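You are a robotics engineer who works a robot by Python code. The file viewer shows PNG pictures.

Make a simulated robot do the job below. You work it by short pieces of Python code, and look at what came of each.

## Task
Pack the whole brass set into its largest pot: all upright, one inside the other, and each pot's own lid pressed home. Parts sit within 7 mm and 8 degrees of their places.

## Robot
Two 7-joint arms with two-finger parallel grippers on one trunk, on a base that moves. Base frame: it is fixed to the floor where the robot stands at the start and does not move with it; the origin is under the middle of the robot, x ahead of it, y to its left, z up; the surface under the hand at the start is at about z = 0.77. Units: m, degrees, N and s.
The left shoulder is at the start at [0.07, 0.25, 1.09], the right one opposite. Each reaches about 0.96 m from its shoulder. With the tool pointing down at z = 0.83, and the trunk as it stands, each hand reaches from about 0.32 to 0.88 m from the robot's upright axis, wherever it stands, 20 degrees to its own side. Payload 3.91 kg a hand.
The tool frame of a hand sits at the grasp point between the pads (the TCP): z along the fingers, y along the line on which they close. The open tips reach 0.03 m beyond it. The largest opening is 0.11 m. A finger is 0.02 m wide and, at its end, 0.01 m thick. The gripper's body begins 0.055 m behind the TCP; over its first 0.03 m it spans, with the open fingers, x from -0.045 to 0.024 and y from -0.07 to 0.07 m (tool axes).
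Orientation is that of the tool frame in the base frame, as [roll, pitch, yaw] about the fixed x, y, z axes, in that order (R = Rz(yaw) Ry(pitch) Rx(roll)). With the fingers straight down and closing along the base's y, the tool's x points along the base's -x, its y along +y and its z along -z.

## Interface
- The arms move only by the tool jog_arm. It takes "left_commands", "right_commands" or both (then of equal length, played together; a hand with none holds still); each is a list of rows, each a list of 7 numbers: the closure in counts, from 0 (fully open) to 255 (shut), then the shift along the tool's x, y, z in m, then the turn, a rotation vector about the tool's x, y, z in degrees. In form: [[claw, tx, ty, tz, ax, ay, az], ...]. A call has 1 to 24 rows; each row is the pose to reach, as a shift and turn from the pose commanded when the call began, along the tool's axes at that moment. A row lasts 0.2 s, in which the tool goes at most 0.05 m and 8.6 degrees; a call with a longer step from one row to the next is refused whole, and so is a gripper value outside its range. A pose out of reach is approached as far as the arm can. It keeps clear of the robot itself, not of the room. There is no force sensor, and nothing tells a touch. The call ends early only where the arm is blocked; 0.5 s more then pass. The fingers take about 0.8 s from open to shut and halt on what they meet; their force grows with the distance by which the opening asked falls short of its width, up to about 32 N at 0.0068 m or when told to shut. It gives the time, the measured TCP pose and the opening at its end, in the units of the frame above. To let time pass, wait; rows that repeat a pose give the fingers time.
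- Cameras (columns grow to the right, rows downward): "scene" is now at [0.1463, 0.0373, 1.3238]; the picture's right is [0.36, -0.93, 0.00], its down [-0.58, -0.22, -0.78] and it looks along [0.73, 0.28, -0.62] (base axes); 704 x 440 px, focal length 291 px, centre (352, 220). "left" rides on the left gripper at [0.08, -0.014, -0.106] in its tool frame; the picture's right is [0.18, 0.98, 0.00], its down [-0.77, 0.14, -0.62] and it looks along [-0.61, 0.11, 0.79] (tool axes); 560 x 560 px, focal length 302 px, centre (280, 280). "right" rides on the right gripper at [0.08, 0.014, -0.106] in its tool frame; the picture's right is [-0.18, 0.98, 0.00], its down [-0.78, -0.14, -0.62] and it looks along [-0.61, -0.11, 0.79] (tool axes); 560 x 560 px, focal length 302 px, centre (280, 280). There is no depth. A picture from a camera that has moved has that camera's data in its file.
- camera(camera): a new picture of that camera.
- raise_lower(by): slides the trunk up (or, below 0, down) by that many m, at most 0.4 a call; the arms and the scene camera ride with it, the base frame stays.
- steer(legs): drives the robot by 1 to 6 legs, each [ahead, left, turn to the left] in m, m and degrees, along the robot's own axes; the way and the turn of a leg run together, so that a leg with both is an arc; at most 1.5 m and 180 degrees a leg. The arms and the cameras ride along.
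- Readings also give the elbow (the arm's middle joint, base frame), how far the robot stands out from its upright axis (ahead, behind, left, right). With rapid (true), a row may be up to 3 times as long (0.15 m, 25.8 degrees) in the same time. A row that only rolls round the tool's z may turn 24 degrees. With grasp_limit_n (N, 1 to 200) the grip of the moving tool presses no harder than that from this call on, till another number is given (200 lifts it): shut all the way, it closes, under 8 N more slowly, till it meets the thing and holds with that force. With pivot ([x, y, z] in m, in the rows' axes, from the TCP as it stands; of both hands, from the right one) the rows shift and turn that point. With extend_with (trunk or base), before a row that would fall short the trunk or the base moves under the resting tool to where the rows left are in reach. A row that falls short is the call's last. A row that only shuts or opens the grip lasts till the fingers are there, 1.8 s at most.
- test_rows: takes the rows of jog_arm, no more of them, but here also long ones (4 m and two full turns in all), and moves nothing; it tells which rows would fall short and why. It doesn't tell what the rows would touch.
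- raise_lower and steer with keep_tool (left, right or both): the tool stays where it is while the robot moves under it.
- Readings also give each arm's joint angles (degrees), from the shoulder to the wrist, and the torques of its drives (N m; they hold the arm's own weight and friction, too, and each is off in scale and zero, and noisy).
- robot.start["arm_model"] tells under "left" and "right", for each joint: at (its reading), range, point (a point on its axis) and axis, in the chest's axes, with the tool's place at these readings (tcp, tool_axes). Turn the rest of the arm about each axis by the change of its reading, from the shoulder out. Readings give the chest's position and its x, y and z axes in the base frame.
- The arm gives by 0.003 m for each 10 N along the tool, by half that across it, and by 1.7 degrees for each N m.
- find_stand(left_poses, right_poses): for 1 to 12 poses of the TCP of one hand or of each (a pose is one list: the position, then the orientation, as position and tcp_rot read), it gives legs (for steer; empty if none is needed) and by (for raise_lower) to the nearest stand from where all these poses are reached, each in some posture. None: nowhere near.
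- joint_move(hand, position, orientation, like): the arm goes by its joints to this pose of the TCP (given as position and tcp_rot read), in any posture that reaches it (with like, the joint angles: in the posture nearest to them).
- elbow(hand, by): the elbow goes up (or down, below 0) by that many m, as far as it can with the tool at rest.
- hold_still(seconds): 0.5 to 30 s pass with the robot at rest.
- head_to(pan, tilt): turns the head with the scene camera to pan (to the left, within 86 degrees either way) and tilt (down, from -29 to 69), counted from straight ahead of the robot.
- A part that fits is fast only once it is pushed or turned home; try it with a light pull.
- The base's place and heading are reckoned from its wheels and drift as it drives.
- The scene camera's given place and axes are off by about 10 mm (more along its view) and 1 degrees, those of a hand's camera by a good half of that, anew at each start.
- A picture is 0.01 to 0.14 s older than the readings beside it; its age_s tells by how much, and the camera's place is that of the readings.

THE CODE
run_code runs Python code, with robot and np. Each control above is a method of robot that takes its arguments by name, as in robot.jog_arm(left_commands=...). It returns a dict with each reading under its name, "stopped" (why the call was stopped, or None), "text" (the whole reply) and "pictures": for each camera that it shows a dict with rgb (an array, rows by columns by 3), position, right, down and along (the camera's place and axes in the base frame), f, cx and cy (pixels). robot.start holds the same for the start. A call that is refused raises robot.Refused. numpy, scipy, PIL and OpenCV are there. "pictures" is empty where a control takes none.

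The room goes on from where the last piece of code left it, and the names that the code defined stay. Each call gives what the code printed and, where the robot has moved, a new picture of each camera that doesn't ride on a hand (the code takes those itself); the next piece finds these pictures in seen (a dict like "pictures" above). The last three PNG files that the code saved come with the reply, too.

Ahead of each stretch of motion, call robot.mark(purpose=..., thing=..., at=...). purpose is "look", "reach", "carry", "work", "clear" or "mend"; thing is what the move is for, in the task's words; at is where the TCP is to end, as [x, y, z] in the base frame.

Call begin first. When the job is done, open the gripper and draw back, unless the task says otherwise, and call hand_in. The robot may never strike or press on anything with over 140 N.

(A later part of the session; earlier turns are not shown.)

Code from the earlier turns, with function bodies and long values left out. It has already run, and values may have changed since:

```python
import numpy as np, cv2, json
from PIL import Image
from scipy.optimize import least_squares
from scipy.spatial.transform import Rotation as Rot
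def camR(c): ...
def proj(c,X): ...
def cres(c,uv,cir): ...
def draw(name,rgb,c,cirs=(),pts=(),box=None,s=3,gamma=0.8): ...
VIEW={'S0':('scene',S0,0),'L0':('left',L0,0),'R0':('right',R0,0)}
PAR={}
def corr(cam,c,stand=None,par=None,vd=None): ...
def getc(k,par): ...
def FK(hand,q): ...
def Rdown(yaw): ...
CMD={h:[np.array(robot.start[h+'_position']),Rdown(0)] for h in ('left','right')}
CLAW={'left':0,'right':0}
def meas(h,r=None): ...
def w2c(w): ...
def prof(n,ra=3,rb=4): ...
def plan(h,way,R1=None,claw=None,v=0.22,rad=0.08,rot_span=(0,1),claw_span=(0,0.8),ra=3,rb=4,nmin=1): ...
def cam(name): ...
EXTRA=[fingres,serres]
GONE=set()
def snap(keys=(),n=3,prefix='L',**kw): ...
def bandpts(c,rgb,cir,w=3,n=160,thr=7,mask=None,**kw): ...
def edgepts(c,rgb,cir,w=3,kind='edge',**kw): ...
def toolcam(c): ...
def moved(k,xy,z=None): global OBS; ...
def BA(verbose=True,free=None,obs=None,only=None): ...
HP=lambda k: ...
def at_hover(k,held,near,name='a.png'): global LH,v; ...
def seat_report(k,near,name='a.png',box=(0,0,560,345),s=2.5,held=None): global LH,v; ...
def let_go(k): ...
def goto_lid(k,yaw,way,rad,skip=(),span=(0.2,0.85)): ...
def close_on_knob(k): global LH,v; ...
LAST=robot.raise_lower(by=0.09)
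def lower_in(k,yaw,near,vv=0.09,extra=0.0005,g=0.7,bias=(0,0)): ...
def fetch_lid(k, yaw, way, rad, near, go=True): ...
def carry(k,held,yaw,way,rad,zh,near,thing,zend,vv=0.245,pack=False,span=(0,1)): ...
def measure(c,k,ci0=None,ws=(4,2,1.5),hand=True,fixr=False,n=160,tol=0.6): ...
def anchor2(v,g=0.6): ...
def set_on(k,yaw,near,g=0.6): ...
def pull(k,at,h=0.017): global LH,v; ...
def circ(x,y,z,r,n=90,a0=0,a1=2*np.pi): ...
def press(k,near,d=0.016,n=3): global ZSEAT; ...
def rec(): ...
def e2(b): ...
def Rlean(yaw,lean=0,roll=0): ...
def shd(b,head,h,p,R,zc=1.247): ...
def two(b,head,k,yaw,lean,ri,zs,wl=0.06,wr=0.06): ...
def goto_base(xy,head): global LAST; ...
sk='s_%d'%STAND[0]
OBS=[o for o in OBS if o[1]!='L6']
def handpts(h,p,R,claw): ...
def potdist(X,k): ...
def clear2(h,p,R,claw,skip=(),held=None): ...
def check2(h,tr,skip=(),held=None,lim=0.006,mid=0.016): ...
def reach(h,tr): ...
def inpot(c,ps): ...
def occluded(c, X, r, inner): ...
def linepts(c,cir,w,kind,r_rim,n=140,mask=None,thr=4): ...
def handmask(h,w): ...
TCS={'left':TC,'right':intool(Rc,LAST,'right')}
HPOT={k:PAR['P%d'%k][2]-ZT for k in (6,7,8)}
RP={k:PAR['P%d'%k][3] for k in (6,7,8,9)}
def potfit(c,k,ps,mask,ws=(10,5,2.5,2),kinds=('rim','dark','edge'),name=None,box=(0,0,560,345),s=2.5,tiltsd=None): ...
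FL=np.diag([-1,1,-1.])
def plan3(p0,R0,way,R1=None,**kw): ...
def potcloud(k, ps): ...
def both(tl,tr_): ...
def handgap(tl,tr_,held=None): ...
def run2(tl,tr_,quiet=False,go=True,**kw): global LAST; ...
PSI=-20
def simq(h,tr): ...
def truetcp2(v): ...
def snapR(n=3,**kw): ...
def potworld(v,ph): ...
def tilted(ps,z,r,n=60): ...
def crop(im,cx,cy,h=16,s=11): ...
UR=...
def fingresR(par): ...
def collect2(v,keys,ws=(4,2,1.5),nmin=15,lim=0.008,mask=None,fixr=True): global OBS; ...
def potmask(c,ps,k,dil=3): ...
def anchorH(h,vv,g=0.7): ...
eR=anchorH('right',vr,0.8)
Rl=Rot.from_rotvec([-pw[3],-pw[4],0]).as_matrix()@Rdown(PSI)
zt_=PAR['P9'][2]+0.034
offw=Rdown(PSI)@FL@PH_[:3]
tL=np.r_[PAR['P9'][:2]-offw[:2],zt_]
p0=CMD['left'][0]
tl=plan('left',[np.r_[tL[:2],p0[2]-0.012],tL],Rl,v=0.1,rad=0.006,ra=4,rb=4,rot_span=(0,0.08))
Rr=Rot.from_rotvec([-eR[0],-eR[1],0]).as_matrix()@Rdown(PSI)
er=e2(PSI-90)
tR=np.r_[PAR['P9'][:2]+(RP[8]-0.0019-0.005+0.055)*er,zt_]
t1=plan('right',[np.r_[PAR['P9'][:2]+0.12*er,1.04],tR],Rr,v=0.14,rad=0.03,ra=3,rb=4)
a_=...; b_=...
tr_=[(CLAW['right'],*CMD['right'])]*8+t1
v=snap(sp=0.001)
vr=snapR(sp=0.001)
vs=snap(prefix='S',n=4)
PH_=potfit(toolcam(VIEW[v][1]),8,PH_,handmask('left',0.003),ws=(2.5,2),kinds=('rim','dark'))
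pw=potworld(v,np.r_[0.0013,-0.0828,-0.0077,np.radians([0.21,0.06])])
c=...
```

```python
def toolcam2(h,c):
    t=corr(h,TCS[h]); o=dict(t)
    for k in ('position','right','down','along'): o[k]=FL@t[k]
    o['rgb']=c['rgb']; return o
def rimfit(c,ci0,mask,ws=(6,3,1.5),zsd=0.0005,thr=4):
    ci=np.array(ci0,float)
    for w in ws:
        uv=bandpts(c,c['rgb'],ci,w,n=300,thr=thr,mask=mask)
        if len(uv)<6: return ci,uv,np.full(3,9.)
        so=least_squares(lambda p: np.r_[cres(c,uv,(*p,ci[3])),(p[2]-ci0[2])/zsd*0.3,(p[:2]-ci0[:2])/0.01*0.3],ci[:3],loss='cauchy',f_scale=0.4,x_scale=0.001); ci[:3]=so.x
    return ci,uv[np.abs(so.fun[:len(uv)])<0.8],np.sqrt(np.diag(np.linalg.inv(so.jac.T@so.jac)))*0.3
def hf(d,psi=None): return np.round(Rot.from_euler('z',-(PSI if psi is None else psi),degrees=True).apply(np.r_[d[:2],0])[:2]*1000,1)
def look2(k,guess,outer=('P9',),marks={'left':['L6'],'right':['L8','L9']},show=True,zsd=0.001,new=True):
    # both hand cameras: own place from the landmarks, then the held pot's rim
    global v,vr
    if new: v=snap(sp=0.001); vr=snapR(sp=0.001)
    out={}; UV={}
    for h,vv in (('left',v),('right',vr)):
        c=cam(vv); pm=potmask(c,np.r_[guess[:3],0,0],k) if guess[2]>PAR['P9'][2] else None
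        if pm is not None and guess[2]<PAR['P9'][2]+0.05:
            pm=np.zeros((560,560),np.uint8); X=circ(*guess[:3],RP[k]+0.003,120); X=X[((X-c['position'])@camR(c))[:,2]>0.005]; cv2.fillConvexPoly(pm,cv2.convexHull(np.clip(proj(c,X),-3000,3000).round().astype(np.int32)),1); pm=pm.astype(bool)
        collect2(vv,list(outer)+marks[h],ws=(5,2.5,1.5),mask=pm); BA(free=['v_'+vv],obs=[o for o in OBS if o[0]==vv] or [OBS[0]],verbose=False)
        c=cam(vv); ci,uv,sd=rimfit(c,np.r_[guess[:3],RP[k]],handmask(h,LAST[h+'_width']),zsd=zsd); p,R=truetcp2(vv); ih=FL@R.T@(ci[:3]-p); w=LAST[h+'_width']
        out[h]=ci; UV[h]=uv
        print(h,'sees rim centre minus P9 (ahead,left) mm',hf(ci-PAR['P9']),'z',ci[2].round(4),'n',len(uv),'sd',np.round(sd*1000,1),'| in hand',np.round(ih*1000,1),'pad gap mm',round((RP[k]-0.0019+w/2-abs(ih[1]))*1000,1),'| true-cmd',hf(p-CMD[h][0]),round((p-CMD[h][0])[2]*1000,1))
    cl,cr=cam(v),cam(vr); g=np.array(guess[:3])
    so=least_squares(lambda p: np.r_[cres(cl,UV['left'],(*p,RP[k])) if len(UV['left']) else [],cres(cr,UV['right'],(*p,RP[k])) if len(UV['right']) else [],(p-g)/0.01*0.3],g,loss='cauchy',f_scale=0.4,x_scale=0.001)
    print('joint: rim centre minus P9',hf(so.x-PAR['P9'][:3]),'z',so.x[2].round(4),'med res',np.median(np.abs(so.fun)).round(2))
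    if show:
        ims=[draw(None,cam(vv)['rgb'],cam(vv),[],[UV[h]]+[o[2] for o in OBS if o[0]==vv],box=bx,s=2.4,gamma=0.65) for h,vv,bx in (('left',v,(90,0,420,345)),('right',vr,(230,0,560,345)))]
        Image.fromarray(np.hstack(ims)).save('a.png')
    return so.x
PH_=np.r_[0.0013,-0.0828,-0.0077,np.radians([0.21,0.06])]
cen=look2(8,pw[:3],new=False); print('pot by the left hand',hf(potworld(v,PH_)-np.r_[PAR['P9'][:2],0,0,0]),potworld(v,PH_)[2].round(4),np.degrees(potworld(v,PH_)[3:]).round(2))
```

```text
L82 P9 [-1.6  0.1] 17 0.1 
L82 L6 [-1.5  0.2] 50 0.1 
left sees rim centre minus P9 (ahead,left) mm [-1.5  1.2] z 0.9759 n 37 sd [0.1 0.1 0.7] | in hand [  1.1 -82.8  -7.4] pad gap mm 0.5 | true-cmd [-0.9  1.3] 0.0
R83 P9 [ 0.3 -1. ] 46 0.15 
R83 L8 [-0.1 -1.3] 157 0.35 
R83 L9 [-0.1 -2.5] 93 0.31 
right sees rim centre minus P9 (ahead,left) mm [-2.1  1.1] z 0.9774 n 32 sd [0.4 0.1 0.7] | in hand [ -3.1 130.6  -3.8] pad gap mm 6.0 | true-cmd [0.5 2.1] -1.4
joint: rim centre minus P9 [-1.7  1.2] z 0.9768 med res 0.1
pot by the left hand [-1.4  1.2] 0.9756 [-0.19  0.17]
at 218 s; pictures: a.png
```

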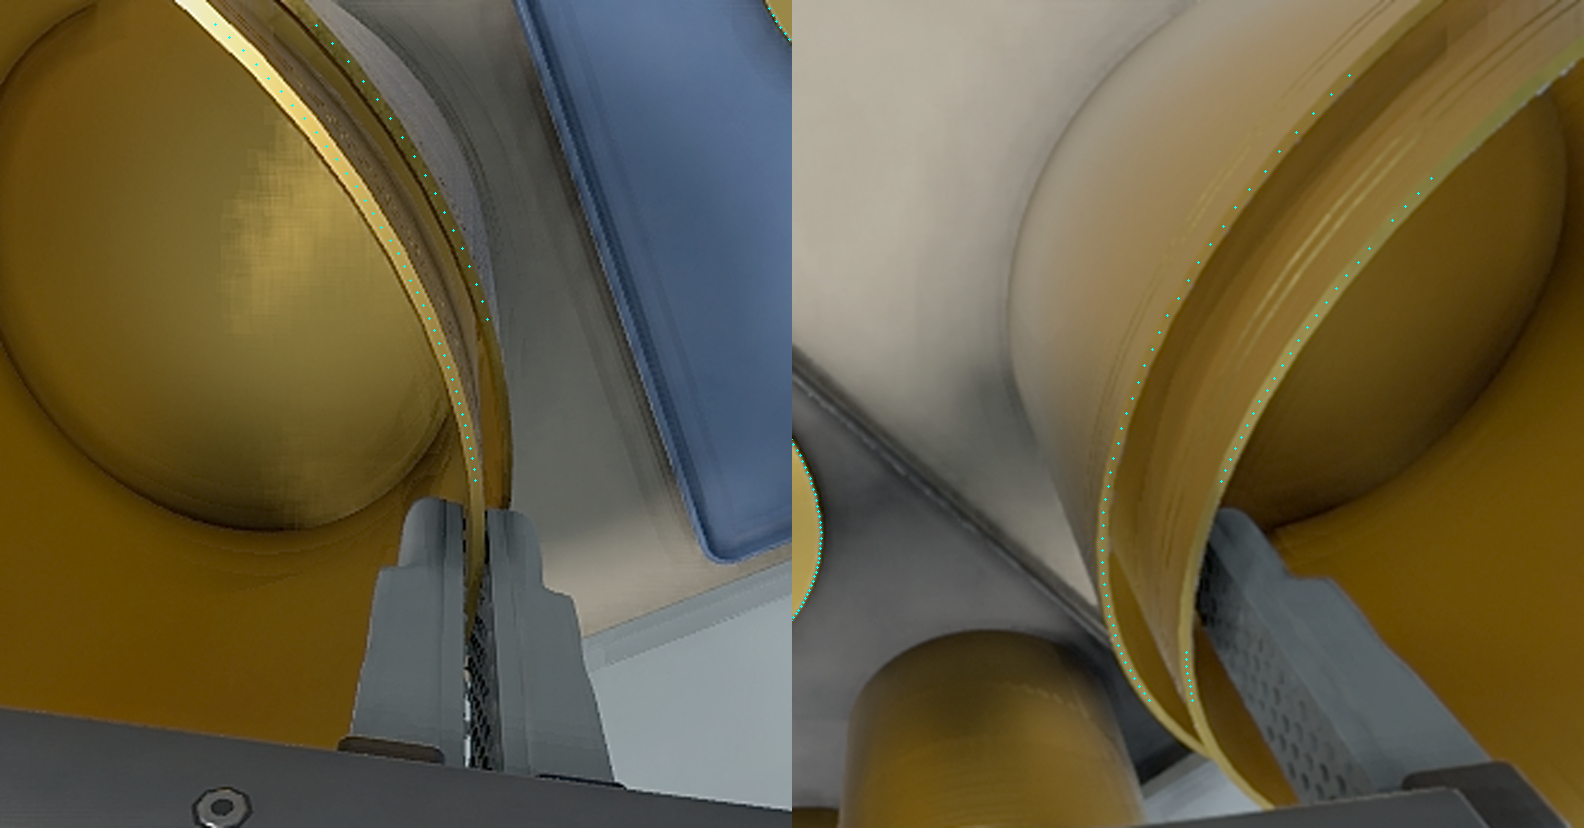

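```python
def w3(a,l,u=0,psi=None): return np.r_[a*e2(PSI if psi is None else psi)+l*e2((PSI if psi is None else psi)+90),u]
def line(h,d,n,claw=None,R1=None,u=None):
    p0,R0=CMD[h]; u=prof(n,2,2) if u is None else u; c1=CLAW[h] if claw is None else claw
    rv=np.zeros(3) if R1 is None else Rot.from_matrix(R1@R0.T).as_rotvec()
    return [(c1,p0+np.array(d)*t,Rot.from_rotvec(rv*t).as_matrix()@R0) for t in u]
def wrench(h,tau0,r=None):
    r=r or LAST; q=np.array(r[h+'_joint angles']); Q=np.array(r['chest axes']).T; p,R,pts,axs=FK(h,q)
    J=np.r_[np.cross(axs,p-pts).T,axs.T]; dt=np.array(r[h+'_joint torques'])-tau0; sg=np.array([.6,.6,.4,.4,.12,.12,.06])
    A=np.r_[J.T/sg[:,None],np.c_[np.zeros((3,3)),np.eye(3)/0.5]]; x=np.linalg.lstsq(A,np.r_[dt/sg,0,0,0],rcond=None)[0]
    F=Q@x[:3]; return np.r_[hf(F)/1000,F[2]].round(1),(Q@x[3:]).round(2)
def give(): 
    for h in ('left','right'):
        p,R=meas(h); print(h,'meas-cmd (ahead,left) mm',hf(p-CMD[h][0]),'z',round((p-CMD[h][0])[2]*1000,1),'rot',hf(np.degrees(Rot.from_matrix(R@CMD[h][1].T).as_rotvec())/1000),'w',LAST[h+'_width'],'force by torques (ahead,left,up)',wrench(h,TAU[h])[0])
TAU={h:np.array(LAST[h+'_joint torques']) for h in ('left','right')}; give()
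robot.mark(purpose="carry",thing="pot 8",at=[float(x) for x in np.r_[PAR['P9'][:2]+0.09*e2(PSI+90),0.941]])
run2(line('left',w3(0.0016,0.0018),3),line('right',w3(-0.001,-0.0099,0.001),3),quiet=True); give()
cen=look2(8,cen)
```

```text
left meas-cmd (ahead,left) mm [ 1.8 -0.3] z -1.0 rot [-0.3  0.3] w 0.0034 force by torques (ahead,left,up) [0. 0. 0.]
right meas-cmd (ahead,left) mm [1.  0.8] z -0.4 rot [-0.   0.1] w 0.1099 force by torques (ahead,left,up) [0. 0. 0.]
left meas-cmd (ahead,left) mm [ 2.4 -4.8] z 0.7 rot [-0.6  0.3] w 0.0034 force by torques (ahead,left,up) [-0.1  9.9  0.1]
right meas-cmd (ahead,left) mm [2.4 1.7] z 0.2 rot [0.2 0.1] w 0.1099 force by torques (ahead,left,up) [ -0.9 -10.4  -1.2]
L85 cam TCP [0.9083 0.4312 0.9823] minus cmd mm [ 1.2 -5.2 -0.3] rot [-0.21  0.64 -0.97]
L85 P9 [-0.  -0.3] 21 0.15 
L85 L6 [-0.1 -0.3] 47 0.11 
left sees rim centre minus P9 (ahead,left) mm [-1.7  1.2] z 0.9768 n 4 sd [9000. 9000. 9000.] | in hand [ -1.4 -80.2  -6.7] pad gap mm 3.2 | true-cmd [ 0.6 -3.2] -0.2
R86 P9 [ 0.9 -0.5] 27 0.28 
R86 L8 [ 0.4 -0.8] 164 0.39 
R86 L9 [ 0.6 -1.9] 90 0.3 
right sees rim centre minus P9 (ahead,left) mm [ 0.2 -1.2] z 0.9767 n 21 sd [0.5 0.3 1. ] | in hand [  0.3 136.6  -6.7] pad gap mm -0.0 | true-cmd [0.9 3.7] -0.8
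joint: rim centre minus P9 [5.7 5.7] z 0.9623 med res 0.18
at 219 s; pictures: scene, a.png
```

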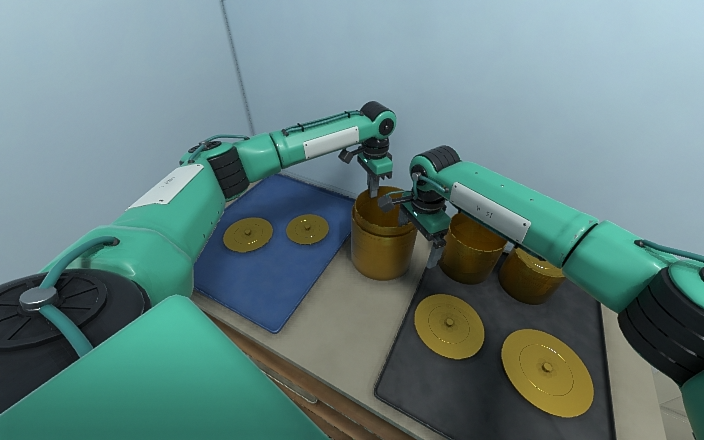

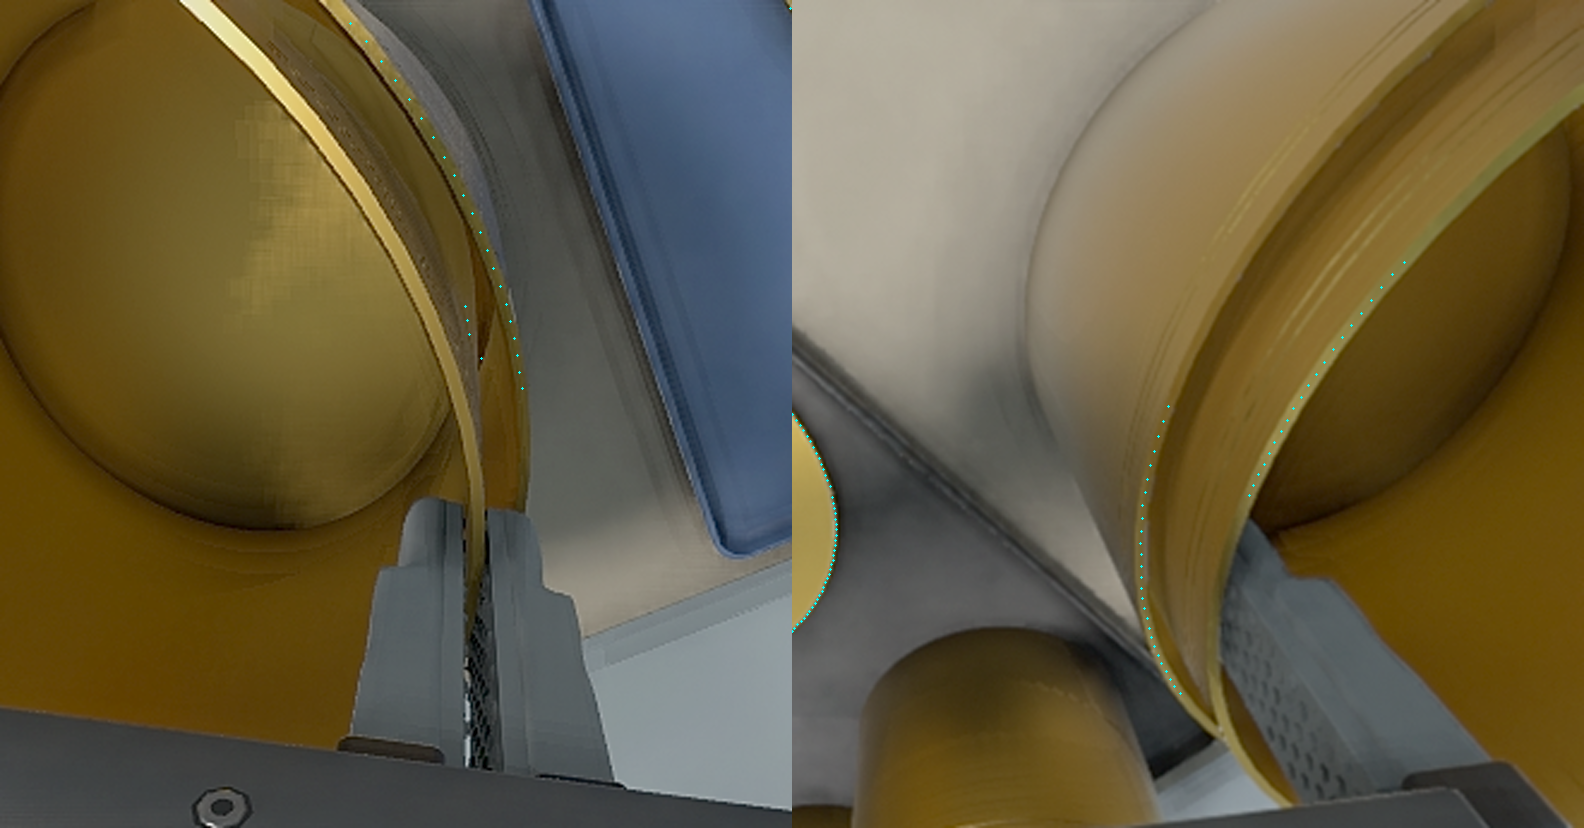

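```python
IH={'left':np.array([0.0011,-0.0828+0.0017,-0.0074]),'right':np.array([0.0003,0.1366-0.055,-0.0067])}   # rim centre from the inner pad
def look2(k,outer=('P9',),marks={'left':['L6'],'right':['L8','L9']},show=True,zsd=0.001,new=True,ws=(5,2.5,1.5)):
    global v,vr
    if new: v=snap(sp=0.001); vr=snapR(sp=0.001)
    UV={}; G={}; sg={'left':-1,'right':1}
    for h,vv in (('left',v),('right',vr)):
        w=LAST[h+'_width']; pad=np.array([0,sg[h]*w/2,0]); c=cam(vv); p,R=truetcp2(vv); g=p+R@FL@(IH[h]+pad); pm=None
        if g[2]>PAR['P9'][2]+0.05: pm=potmask(c,np.r_[g,0,0],k)
        elif g[2]>PAR['P9'][2]:
            pm=np.zeros((560,560),np.uint8); X=circ(*g,RP[k]+0.003,120); X=X[((X-c['position'])@camR(c))[:,2]>0.005]; cv2.fillConvexPoly(pm,cv2.convexHull(np.clip(proj(c,X),-3000,3000).round().astype(np.int32)),1); pm=pm.astype(bool)
        collect2(vv,list(outer)+marks[h],ws=(5,2.5,1.5),mask=pm)
        if any(o[0]==vv for o in OBS): BA(free=['v_'+vv],obs=[o for o in OBS if o[0]==vv],verbose=False)
        c=cam(vv); p,R=truetcp2(vv); g=p+R@FL@(IH[h]+pad); ci,uv,sd=rimfit(c,np.r_[g,RP[k]],handmask(h,w),zsd=zsd,ws=ws); ih=FL@R.T@(ci[:3]-p)-pad
        if len(uv)>12: IH[h]=ih; UV[h]=uv; G[h]=ci[:3]
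        print(h,'sees rim centre minus P9 (ahead,left) mm',hf(ci-PAR['P9']),'z',ci[2].round(4),'n',len(uv),'| from the pad',np.round(ih*1000,1),'gap mm',round((RP[k]-0.0019-abs(ih[1]))*1000,1),'| true-cmd',hf(p-CMD[h][0]),round((p-CMD[h][0])[2]*1000,1))
    C={'left':cam(v),'right':cam(vr)}; g=np.mean(list(G.values()),0)
    so=least_squares(lambda p: np.concatenate([cres(C[h],UV[h],(*p,RP[k])) for h in UV]+[(p-g)/0.003*0.3]),g,loss='cauchy',f_scale=0.4,x_scale=0.001)
    print('joint: rim centre minus P9',hf(so.x-PAR['P9'][:3]),'z',so.x[2].round(4),'med res',np.median(np.abs(so.fun)).round(2))
    if show:
        ims=[draw(None,C[h]['rgb'],C[h],[],([UV[h]] if h in UV else [])+[o[2] for o in OBS if o[0]==vv],box=bx,s=2.4,gamma=0.65) for h,vv,bx in (('left',v,(90,0,420,345)),('right',vr,(230,0,560,345)))]
        Image.fromarray(np.hstack(ims)).save('a.png')
    return so.x
run2(line('left',w3(0,0.0132),4),line('right',w3(0,-0.0003),4),quiet=True,grasp_limit_n=10); give()
cen=look2(8)
```

```text
left meas-cmd (ahead,left) mm [  5.2 -12.3] z -0.8 rot [-0.9  0.4] w 0.0098 force by torques (ahead,left,up) [ 3.3 25.  -2.9]
right meas-cmd (ahead,left) mm [2.5 6.2] z 0.7 rot [0.2 0.2] w 0.11 force by torques (ahead,left,up) [ -1.6 -26.7   2. ]
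L87 cam TCP [0.9135 0.4374 0.9812] minus cmd mm [  1.9 -11.5  -1.5] rot [-0.61  0.76 -1.24]
L87 P9 [ 0.9 -0.1] 18 0.09 
L87 L6 [ 1.2 -0.7] 41 0.12 
left sees rim centre minus P9 (ahead,left) mm [1.1 2.2] z 0.9754 n 37 | from the pad [ -0.1 -81.4  -8.1] gap mm 0.3 | true-cmd [ 2.5 -9.2] -0.8
R88 P9 [1.  0.4] 48 0.19 
R88 L8 [ 0.1 -0.1] 120 0.39 
R88 L9 [ 0.2 -1.8] 91 0.29 
right sees rim centre minus P9 (ahead,left) mm [0.3 2.2] z 0.9774 n 22 | from the pad [ 0.4 81.7 -6.6] gap mm -0.0 | true-cmd [0.4 7.3] -0.6
joint: rim centre minus P9 [0.9 2.3] z 0.9767 med res 0.11
at 221 s; pictures: scene, a.png
```

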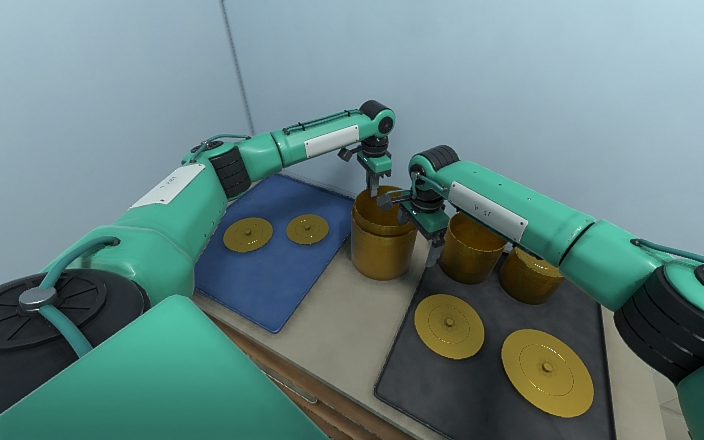

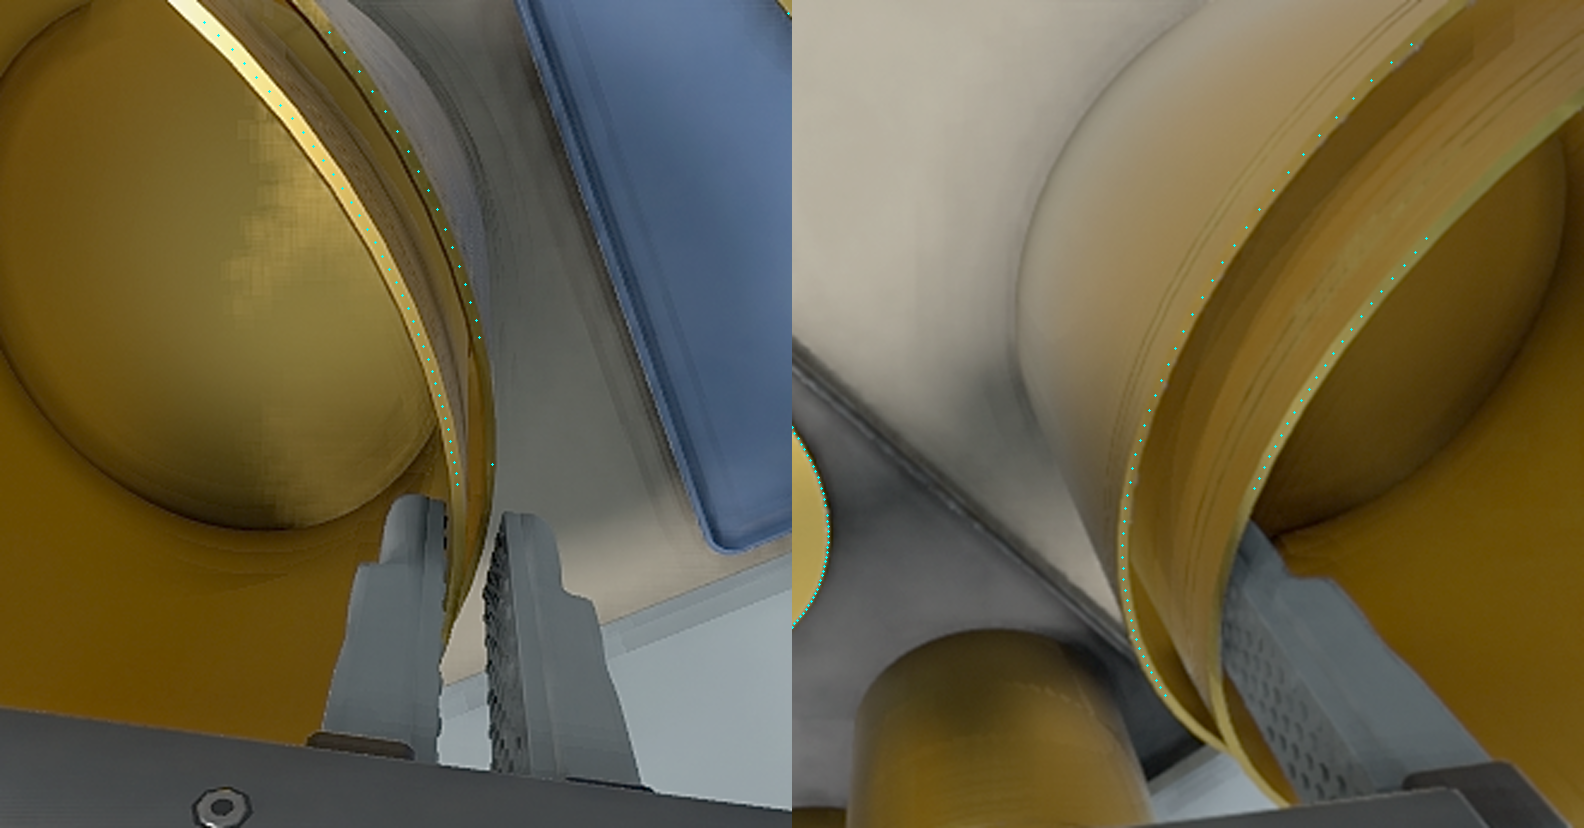

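```python
def chain(h,segs):
    p0,R0=CMD[h]; out=[]; p=p0.copy()
    for d,u in segs:
        out+=[(CLAW[h],p+np.array(d)*t,R0) for t in u]; p=p+np.array(d)
    return out
dz=-(cen[2]-(PAR['P9'][2]-0.015))-0.0012; print(dz)
tl=chain('left',[(w3(-0.0009,0.0015),[0.6,1]),(w3(0,0,dz),prof(6,2,3))]); tr_=chain('right',[(w3(-0.0007,-0.0023),[0.6,1]),(w3(0,0,dz),prof(6,2,3))])
run2(tl,tr_,quiet=True); give()
cen=look2(8)
```

```text
-0.0442353338933519
left meas-cmd (ahead,left) mm [  6.  -12.1] z 2.3 rot [-0.9  0. ] w 0.0202 force by torques (ahead,left,up) [ 2.3 24.5 -8.1]
right meas-cmd (ahead,left) mm [1.3 4.6] z 1.8 rot [0.4 0.3] w 0.11 force by torques (ahead,left,up) [ -3.8 -26.8   0.1]
L89 cam TCP [0.9128 0.4396 0.94  ] minus cmd mm [  1.6 -11.    1.5] rot [-0.59  0.42 -1.2 ]
L89 P9 [ 0.3 -0.1] 29 0.13 
L89 L6 [0.3 0.4] 34 0.13 
left sees rim centre minus P9 (ahead,left) mm [ 0.3 -0.8] z 0.933 n 36 | from the pad [ -0.2 -81.2  -8.4] gap mm 0.4 | true-cmd [ 2.7 -8.7] 1.2
R90 P9 [0.4 0. ] 12 0.12 SKIP
R90 L8 [ 0.3 -0.3] 171 0.31 
R90 L9 [ 0.3 -0.6] 57 0.29 
right sees rim centre minus P9 (ahead,left) mm [-0.8 -1. ] z 0.935 n 2 | from the pad [ 0.4 81.7 -6.6] gap mm -0.0 | true-cmd [-0.4  6.4] 0.9
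joint: rim centre minus P9 [ 0.3 -0.8] z 0.9328 med res 0.09
at 225 s; pictures: scene, a.png
```

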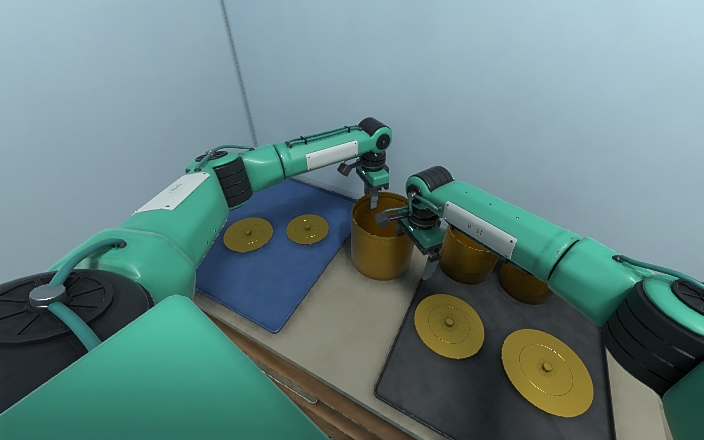

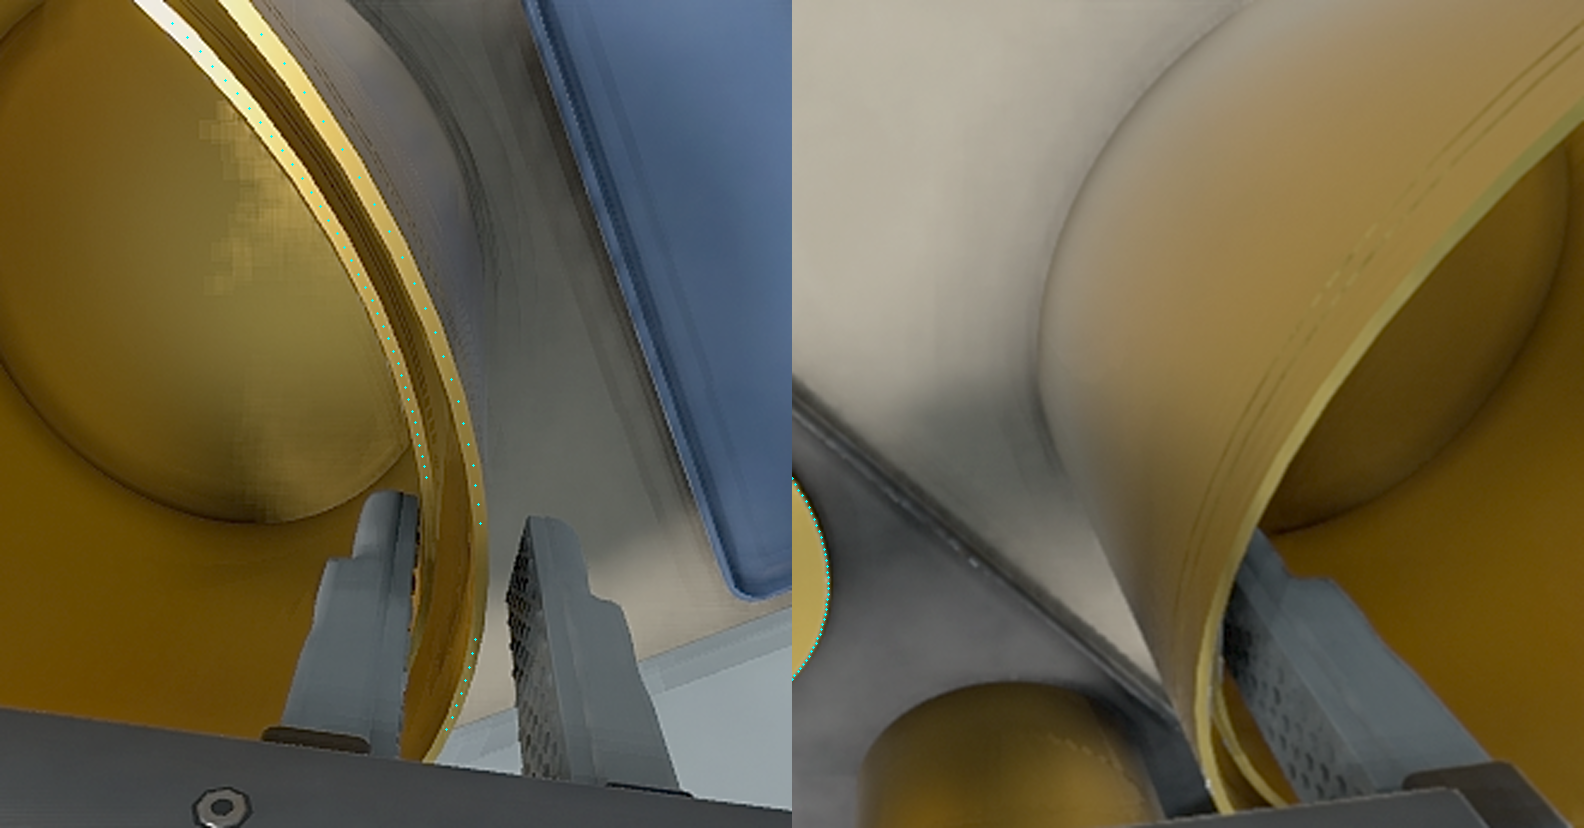

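```python
robot.mark(purpose="clear",thing="pot 8",at=[float(x) for x in meas('left')[0]])
CLAW['left']=w2c(0.0165)
tl=chain('left',[(w3(0.0038,-0.0125,0.001),prof(4,2,2)),(w3(0,-0.0015,0.002),[1])]); tr_=chain('right',[(w3(0,0.0044,0.001),prof(4,2,2)),(w3(0,0.003,0.002),[1])])
run2(tl,tr_,quiet=True); give()
IH['left'][1]+=0.0015; IH['left'][2]-=0.002; IH['right'][1]-=0.003; IH['right'][2]-=0.002
cen=look2(8); vs=snap(prefix='S',n=4)
c=cam(vs); draw('c.png',c['rgb'],c,[PAR['P9'],np.r_[cen,RP[8]]],box=(330,160,450,290),s=7,gamma=0.65);
```

```text
left meas-cmd (ahead,left) mm [ 2.9 -1.2] z 1.6 rot [-0.1  0.4] w 0.019 force by torques (ahead,left,up) [ 0.5 -0.2 -4.7]
right meas-cmd (ahead,left) mm [ 2.3 -0.5] z 0.8 rot [-0.1  0.1] w 0.1099 force by torques (ahead,left,up) [-1.3 -0.9 -1.2]
L91 cam TCP [0.9128 0.4328 0.9424] minus cmd mm [ 2.8 -3.4  0.9] rot [ 0.18  0.37 -0.37]
L91 L6 [ 0.3 -1.9] 35 0.11 
left sees rim centre minus P9 (ahead,left) mm [ 3.5 -4.2] z 0.9329 n 12 | from the pad [ -0.  -80.  -10.4] gap mm 1.6 | true-cmd [0.8 0. ] 1.5
R92 P9 [0.7 0.6] 14 0.12 SKIP
R92 L8 [-0.2 -0.1] 112 0.38 
R92 L9 [-0.  -1.6] 60 0.34 
right sees rim centre minus P9 (ahead,left) mm [-0.4 -2.2] z 0.9335 n 0 | from the pad [ 0.4 78.7 -8.6] gap mm 3.0 | true-cmd [0.3 0.9] -0.4
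numpy/_core/fromnumeric.py:3860: RuntimeWarning: Mean of empty slice.
  return _methods._mean(a, axis=axis, dtype=dtype,
numpy/_core/_methods.py:144: RuntimeWarning: invalid value encountered in scalar divide
  ret = ret.dtype.type(ret / rcount)
Traceback (most recent call last):
  File "code123", line 6, in <module>
    cen=look2(8); vs=snap(prefix='S',n=4)
  File "code121", line 17, in look2
    so=least_squares(lambda p: np.concatenate([cres(C[h],UV[h],(*p,RP[k])) for h in UV]+[(p-g)/0.003*0.3]),g,loss='cauchy',f_scale=0.4,x_scale=0.001)
ValueError: Initial guess is outside of provided bounds
at 228 s; pictures: scene
```

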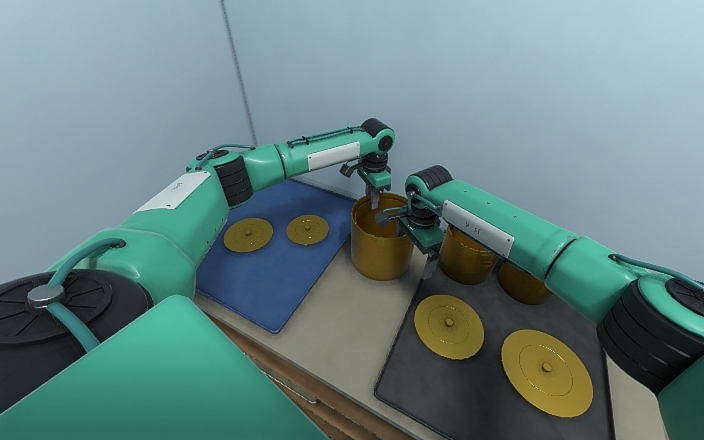

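```python
c=cam(v); mk=handmask('left',LAST['left_width'])
c9,uv9,sd9=rimfit(c,PAR['P9'],mk,ws=(7,3,1.5),zsd=0.0003); c8,uv8,sd8=rimfit(c,np.r_[c9[:2],c9[2]-0.015,RP[8]],mk,ws=(7,3,1.5),zsd=0.0003)
print('P9',hf(c9-PAR['P9']),len(uv9),'P8-P9',hf(c8-c9),(c8-c9)[2].round(4),len(uv8),sd8)
a_=draw(None,c['rgb'],c,[],[uv9,uv8],box=(90,0,420,345),s=2.4,gamma=0.65); cr=cam(vr); b_=draw(None,cr['rgb'],cr,[PAR['P9']],[],box=(230,0,560,345),s=2.4,gamma=0.65)
Image.fromarray(np.hstack([a_,b_])).save('a.png')
```

```text
P9 [ 0.1 -0.7] 35 P8-P9 [ 1.3 -1.2] -0.015 43 [8.33911156e-05 3.34664066e-05 2.79017086e-04]
at 228 s; pictures: a.png
```

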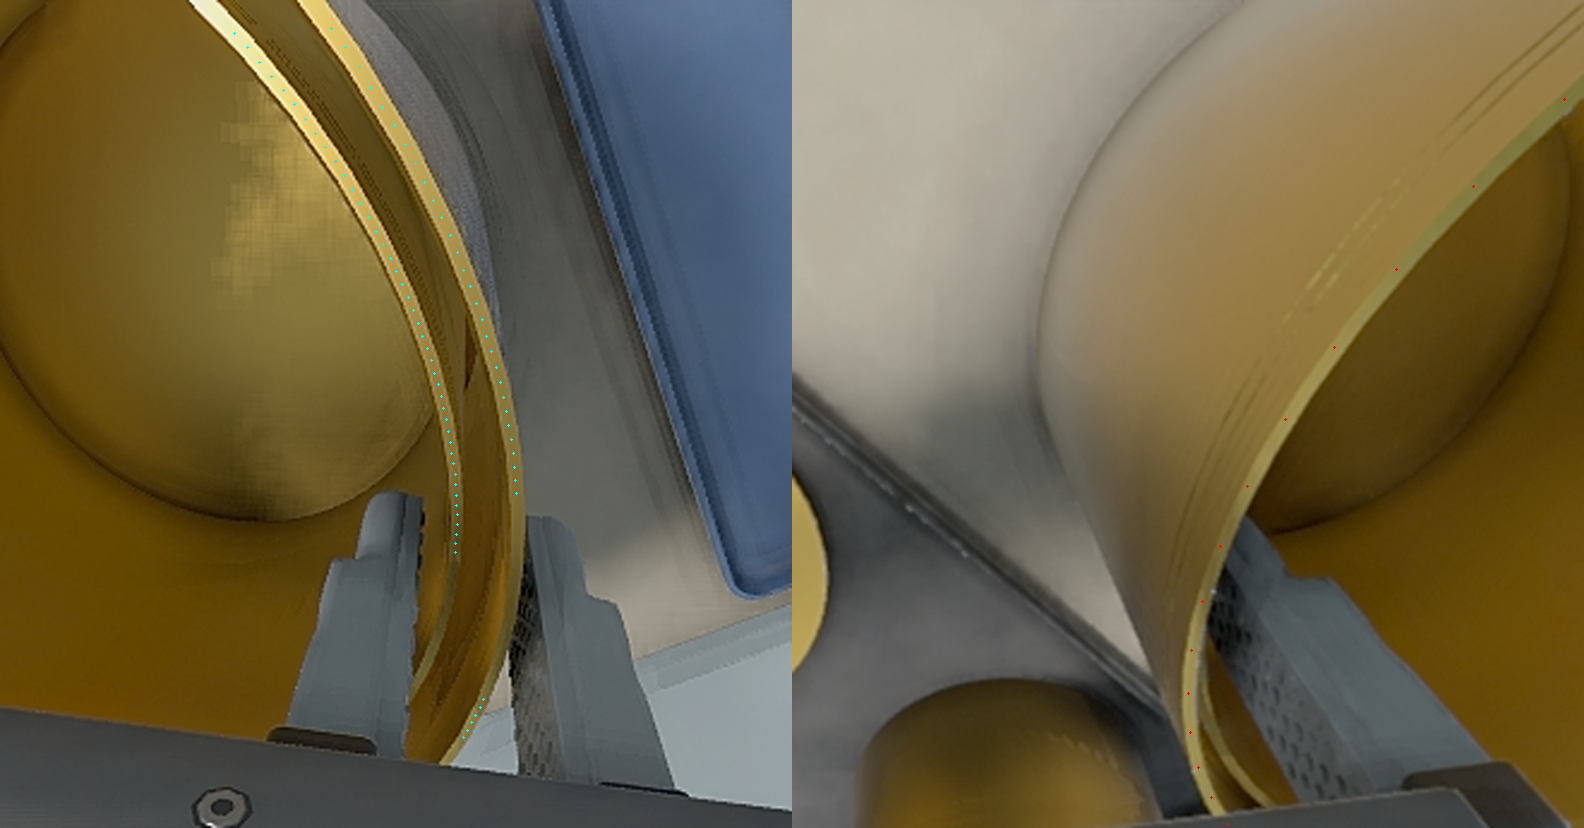

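```python
moved('P8',PAR['P9'][:2]+(c8-c9)[:2],PAR['P9'][2]-0.015); GONE.discard('P8')
anchorH('left',v,0.7); anchorH('right',vr,0.7)
def hands(c,psi,lean,rl,rr,ztip,wl,wr):
    R=Rlean(psi,lean); ey=e2(psi+90)
    return {'left':(np.r_[c[:2]+(rl+wl/2)*ey,ztip]-0.03*R[:,2],R),'right':(np.r_[c[:2]-(rr+wr/2)*ey,ztip]-0.03*R[:,2],R)}
def reach2(k,psi,lean,depth,wl,gap=0.004,zup=1.008,n=14,go=True):
    ri=RP[k]-0.0019; T=hands(PAR['P%d'%k],psi,lean,ri-gap,ri-gap,PAR['P%d'%k][2]-depth,wl,0.11); tr={}
    for h in T:
        p0=CMD[h][0]; p1,R1=T[h]
        tr[h]=plan(h,[np.r_[p0[:2],zup],np.r_[p1[:2],zup-0.004],p1],R1,claw=w2c(wl) if h=='left' else 0,claw_span=(0,0.3),rad=[0.03,0.045],v=0.245,rb=5,rot_span=(0.2,0.8),nmin=n)
        check2(h,tr[h],lim=0.0005,mid=0.012)
    a_,b_=both(tr['left'],tr['right']); handgap(a_,b_); simq('left',a_); simq('right',b_)
    if go: robot.mark(purpose="reach",thing="pot %d"%k,at=[float(x) for x in T['left'][0]])
    run2(a_,b_,go=go,grasp_limit_n=200); return T
T=reach2(7,-14,15,0.020,0.05,go=False)
```

```text
left anchor mm [ 0.7 -0.2  1.5] rot [ 0.25  0.39 -0.23]
right anchor mm [ 0.6  0.7 -0.4] rot [-0.07  0.42 -0.21]
left least clearance (0.0022, 'finger', 'P9') at row 1 of 14 ; in transit (0.024, 'finger', 'P9')
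right least clearance (0.0014, 'finger', 'P8') at row 1 of 14 ; in transit (0.025, 'finger', 'P9')
least gap between the hands 0.09 at row 9
left [ 72.  40. -66.  69.  73. -92.  -0.] 0.0 [0.58 0.48 1.16]
left [ 73.  23. -67.  56.  66. -79.   8.] 0.0 [0.65 0.39 1.15]
left [ 69.  21. -68.  52.  65. -74.   7.] 0.0 [0.65 0.38 1.13]
right [ 86.  -7. -93.  61. -96.  86. -86.] 0.0 [ 0.75 -0.17  1.23]
right [  87.    6.  -98.   63. -104.   78.  -99.] 0.0 [ 0.77 -0.26  1.23]
right [  82.    5. -100.   60. -107.   74. -100.] 0.0 [ 0.76 -0.26  1.2 ]
14 rows: every row is in reach
at 228 s; pictures: scene
```

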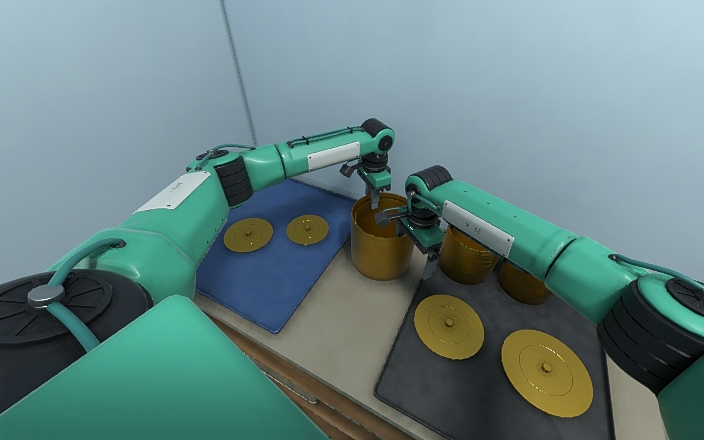

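```python
def reach2(k,psi,lean,depth,wl,gap=0.007,zup=1.008,n=14,go=True,inw=(0,0.004)):
    ri=RP[k]-0.0019; T=hands(PAR['P%d'%k],psi,lean,ri-gap,ri-gap,PAR['P%d'%k][2]-depth,wl,0.11); tr={}
    for h,i_ in zip(T,inw):
        p0=CMD[h][0]; p1,R1=T[h]
        tr[h]=plan(h,[np.r_[p0[:2],zup]+w3(0,i_),np.r_[p1[:2],zup-0.004],p1],R1,claw=w2c(wl) if h=='left' else 0,claw_span=(0,0.3),rad=[0.03,0.045],v=0.245,rb=5,rot_span=(0.2,0.8),nmin=n)
        check2(h,tr[h],lim=0.0005,mid=0.012)
    a_,b_=both(tr['left'],tr['right']); handgap(a_,b_)
    if go: robot.mark(purpose="reach",thing="pot %d"%k,at=[float(x) for x in T['left'][0]])
    run2(a_,b_,go=go,grasp_limit_n=200); return T
T=reach2(7,-14,15,0.020,0.05); PSI=-14
def see2(k,key,marks,guess=None,ws=(8,4,2,1.5),new=True,zsd=0.0007):
    # rim of pot k from each hand, measured from that hand's inner pad tip, in level axes (ahead,left,up)
    global v,vr
    if new: v=snap(sp=0.001); vr=snapR(sp=0.001)
    UV={}; G={}; C={}
    for h,vv,sg in (('left',v,-1),('right',vr,1)):
        w=LAST[h+'_width']; c=cam(vv); p,R=truetcp2(vv)
        g=PAR[key][:3] if guess is None else p+R@guess[h]; pm=potmask(c,np.r_[g,0,0],k)
        if key is None and g[2]<PAR['P9'][2]+0.005 and np.linalg.norm(g[:2]-PAR['P9'][:2])<0.02: pm=None
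        collect2(vv,marks[h],ws=(6,3,1.5),mask=pm)
        if any(o[0]==vv for o in OBS): BA(free=['v_'+vv],obs=[o for o in OBS if o[0]==vv],verbose=False)
        c=C[h]=cam(vv); p,R=truetcp2(vv); g=PAR[key][:3] if guess is None else p+R@guess[h]
        ci,uv,sd=rimfit(c,np.r_[g,RP[k]],handmask(h,w),zsd=zsd,ws=ws); tip=p+R@[0,sg*w/2,0.03]; d=ci[:3]-tip
        if len(uv)>12: UV[h]=uv; G[h]=ci[:3]; INT[h]=R.T@(ci[:3]-p); PADD[h]=np.r_[hf(d)/1000,d[2]]
        print(h,'rim centre',ci[:3].round(4),'minus P9',hf(ci-PAR['P9']),'n',len(uv),'sd',np.round(sd*1000,1),'| from the pad tip',hf(d),'depth',round(d[2]*1000,1),'gap',round((RP[k]-0.0019)*1000-abs(hf(d)[1]),1),'| true-cmd',hf(p-CMD[h][0]),round((p-CMD[h][0])[2]*1000,1))
    ims=[draw(None,C[h]['rgb'],C[h],[],([UV[h]] if h in UV else [])+[o[2] for o in OBS if o[0]==vv],box=bx,s=1.9,gamma=0.65) for h,vv,bx in (('left',v,(0,0,450,360)),('right',vr,(110,0,560,360)))]
    Image.fromarray(np.hstack(ims)).save('a.png')
    return G
INT={}; PADD={}
G=see2(7,'P7',{'left':['P9'],'right':['L8','L9','P6']}); TAU={h:np.array(LAST[h+'_joint torques']) for h in ('left','right')}; give()
```

```text
left least clearance (0.0022, 'finger', 'P9') at row 1 of 14 ; in transit (0.024, 'finger', 'P9')
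right least clearance (0.0016, 'finger', 'P8') at row 1 of 14 ; in transit (0.0251, 'finger', 'P9')
least gap between the hands 0.084 at row 9
left t 230.9 pos [1.0501 0.2482 0.9256] err mm [ 3.  -3.1 -0.8] rot err [0.07 0.29 0.1 ] w 0.0503 stopped None
   q [69.1, 21.0, -67.3, 53.0, 63.5, -74.7, 7.6] tau [29.38, 0.49, 7.22, 4.38, 0.05, 0.27, -0.06] elbow [0.6465, 0.3757, 1.1266] chest z 1.2507
right t 230.9 pos [0.9965 0.0426 0.9269] err mm [ 1.3 -0.7  0.5] rot err [-0.07  0.12 -0.13] w 0.1099 stopped None
   q [82.3, 5.4, -99.6, 60.5, -107.0, 74.3, -99.3] tau [30.71, -0.47, 7.17, -0.47, -0.24, -0.21, 0.18] elbow [0.7604, -0.2597, 1.1968] chest z 1.2507
L93 cam TCP [1.0491 0.2493 0.926 ] minus cmd mm [ 2.  -2.  -0.4] rot [0.3  0.25 0.  ]
left rim centre [1.0318 0.1593 0.9181] minus P9 [ 197.2 -154.6] n 74 sd [0.1 0.  0.1] | from the pad tip [ -0.9 -68.2] depth 21.2 gap 6.0 | true-cmd [0.6 0.3] -0.4
R94 L9 [-0.3 -0.6] 77 0.23 
R94 P6 [-0.8  0.2] 54 0.09 
right rim centre [1.0326 0.1597 0.9171] minus P9 [ 197.9 -154.1] n 47 sd [0.3 0.1 0.3] | from the pad tip [ 0.5 66.1] depth 20.9 gap 8.1 | true-cmd [-0.1  1. ] -0.9
left meas-cmd (ahead,left) mm [ 3.7 -2.3] z -0.8 rot [-0.   0.3] w 0.0503 force by torques (ahead,left,up) [0. 0. 0.]
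right meas-cmd (ahead,left) mm [ 1.4 -0.4] z 0.5 rot [-0.1  0.1] w 0.1099 force by torques (ahead,left,up) [0. 0. 0.]
at 231 s; pictures: scene, a.png
```

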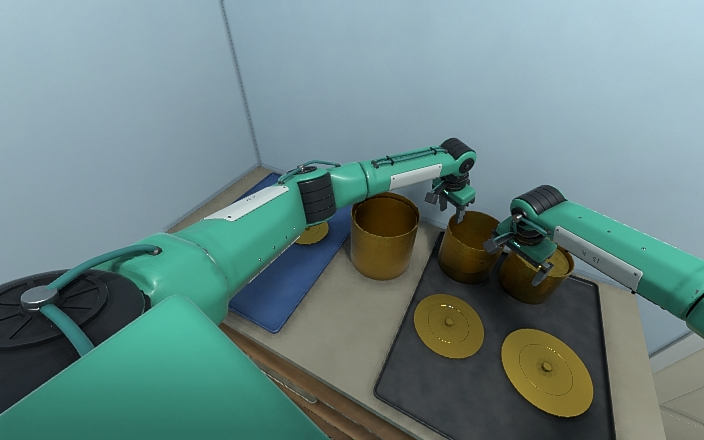

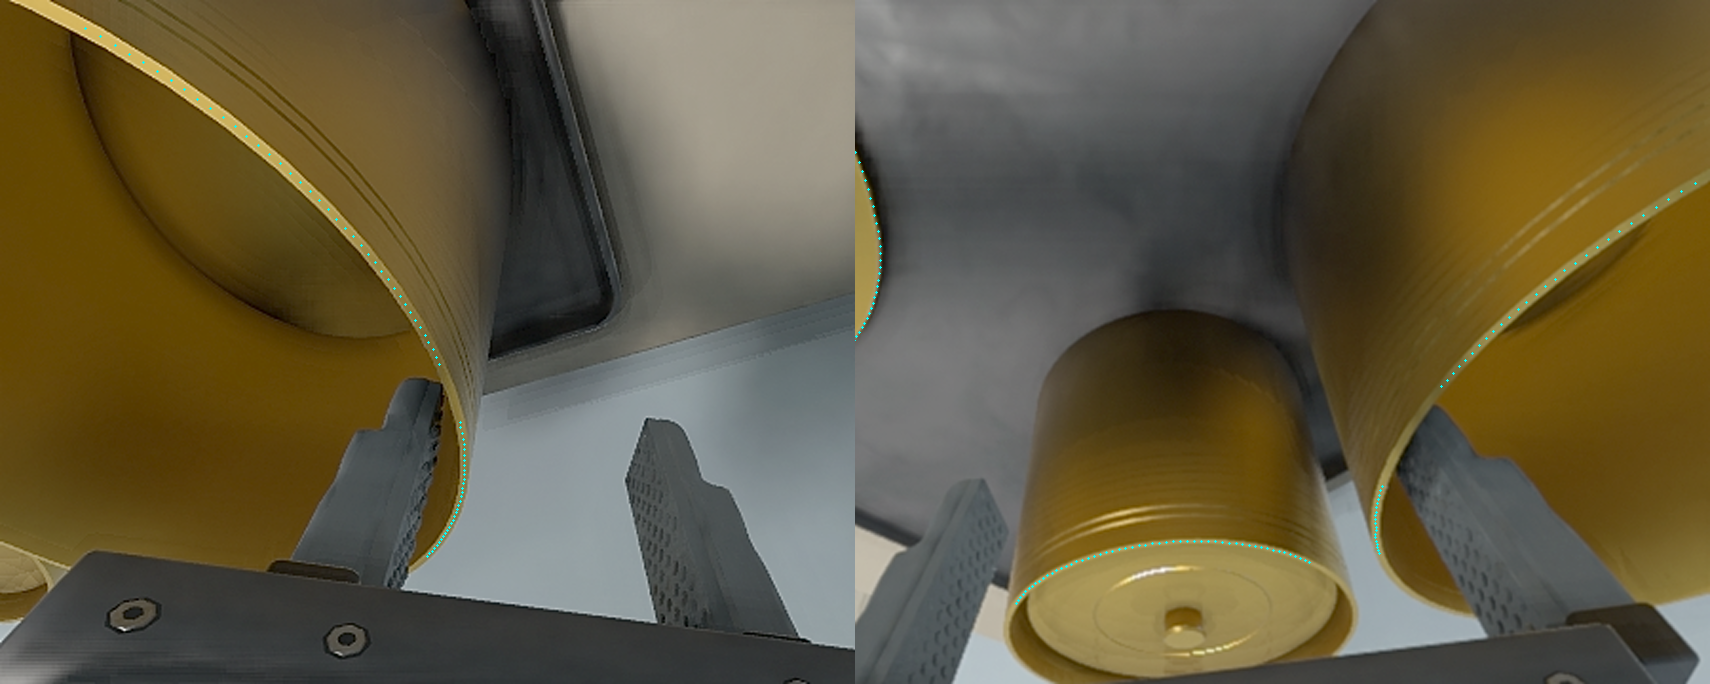

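```python
REF={h:(meas(h)[0]-CMD[h][0]) for h in ('left','right')}; C0={h:CMD[h][0].copy() for h in REF}
robot.mark(purpose="reach",thing="pot 7",at=[float(x) for x in CMD['left'][0]+w3(0,0.007)])
tl=chain('left',[(w3(0.0005,0.0056),[1]),(w3(-0.001,0.0155),[0.4,0.8,1])]); tr_=chain('right',[(w3(0.0025,-0.0077),[1]),(w3(0,-0.0095),[0.4,0.8,1])])
run2(tl,tr_,quiet=True); give()
for h in REF: print(h,'deflection',hf(meas(h)[0]-CMD[h][0]-REF[h]),round((meas(h)[0]-CMD[h][0]-REF[h])[2]*1000,1),LAST[h+'_joint angles'],np.array(LAST[h+'_joint torques'])-TAU[h])
G=see2(7,'P7',{'left':['P9'],'right':['L8','L9','P6']},ws=(10,5,2,1.5))
```

```text
left meas-cmd (ahead,left) mm [  4.1 -16.3] z -0.7 rot [-1.2  0.3] w 0.0542 force by torques (ahead,left,up) [ 1.2 29.5 -0.5]
right meas-cmd (ahead,left) mm [-1.7  6.9] z 1.3 rot [ 0.8 -0. ] w 0.11 force by torques (ahead,left,up) [  0.2 -27.1   2. ]
left deflection [  0.5 -14. ] 0.1 [69.8, 21.4, -68.2, 51.6, 66.1, -73.9, 5.9] [  3.41  22.22  -0.19 -11.81  -5.52  -0.6   -0.14]
right deflection [-3.1  7.4] 0.8 [82.6, 7.4, -99.6, 63.2, -107.3, 73.7, -98.4] [-2.25 14.95 -5.99 -4.67 -0.82  5.46 -0.21]
L95 cam TCP [1.0514 0.2562 0.9248] minus cmd mm [ -0.3 -15.7  -1.6] rot [-0.82  0.62 -0.31]
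left rim centre [1.0317 0.1591 0.9175] minus P9 [ 197.2 -154.9] n 38 sd [0.2 0.3 0.5] | from the pad tip [ -1.3 -73.2] depth 21.3 gap 1.0 | true-cmd [  1.7 -13.5] -1.6
R96 L9 [ 1.7 -0.5] 78 0.3 
R96 P6 [ 2.4 -0.2] 57 0.15 
right rim centre [1.0309 0.159  0.9189] minus P9 [ 196.4 -155.2] n 29 sd [0.5 0.2 0.5] | from the pad tip [-1.1 73.5] depth 20.1 gap 0.7 | true-cmd [-2.5  9.3] 0.9
at 232 s; pictures: scene, a.png
```

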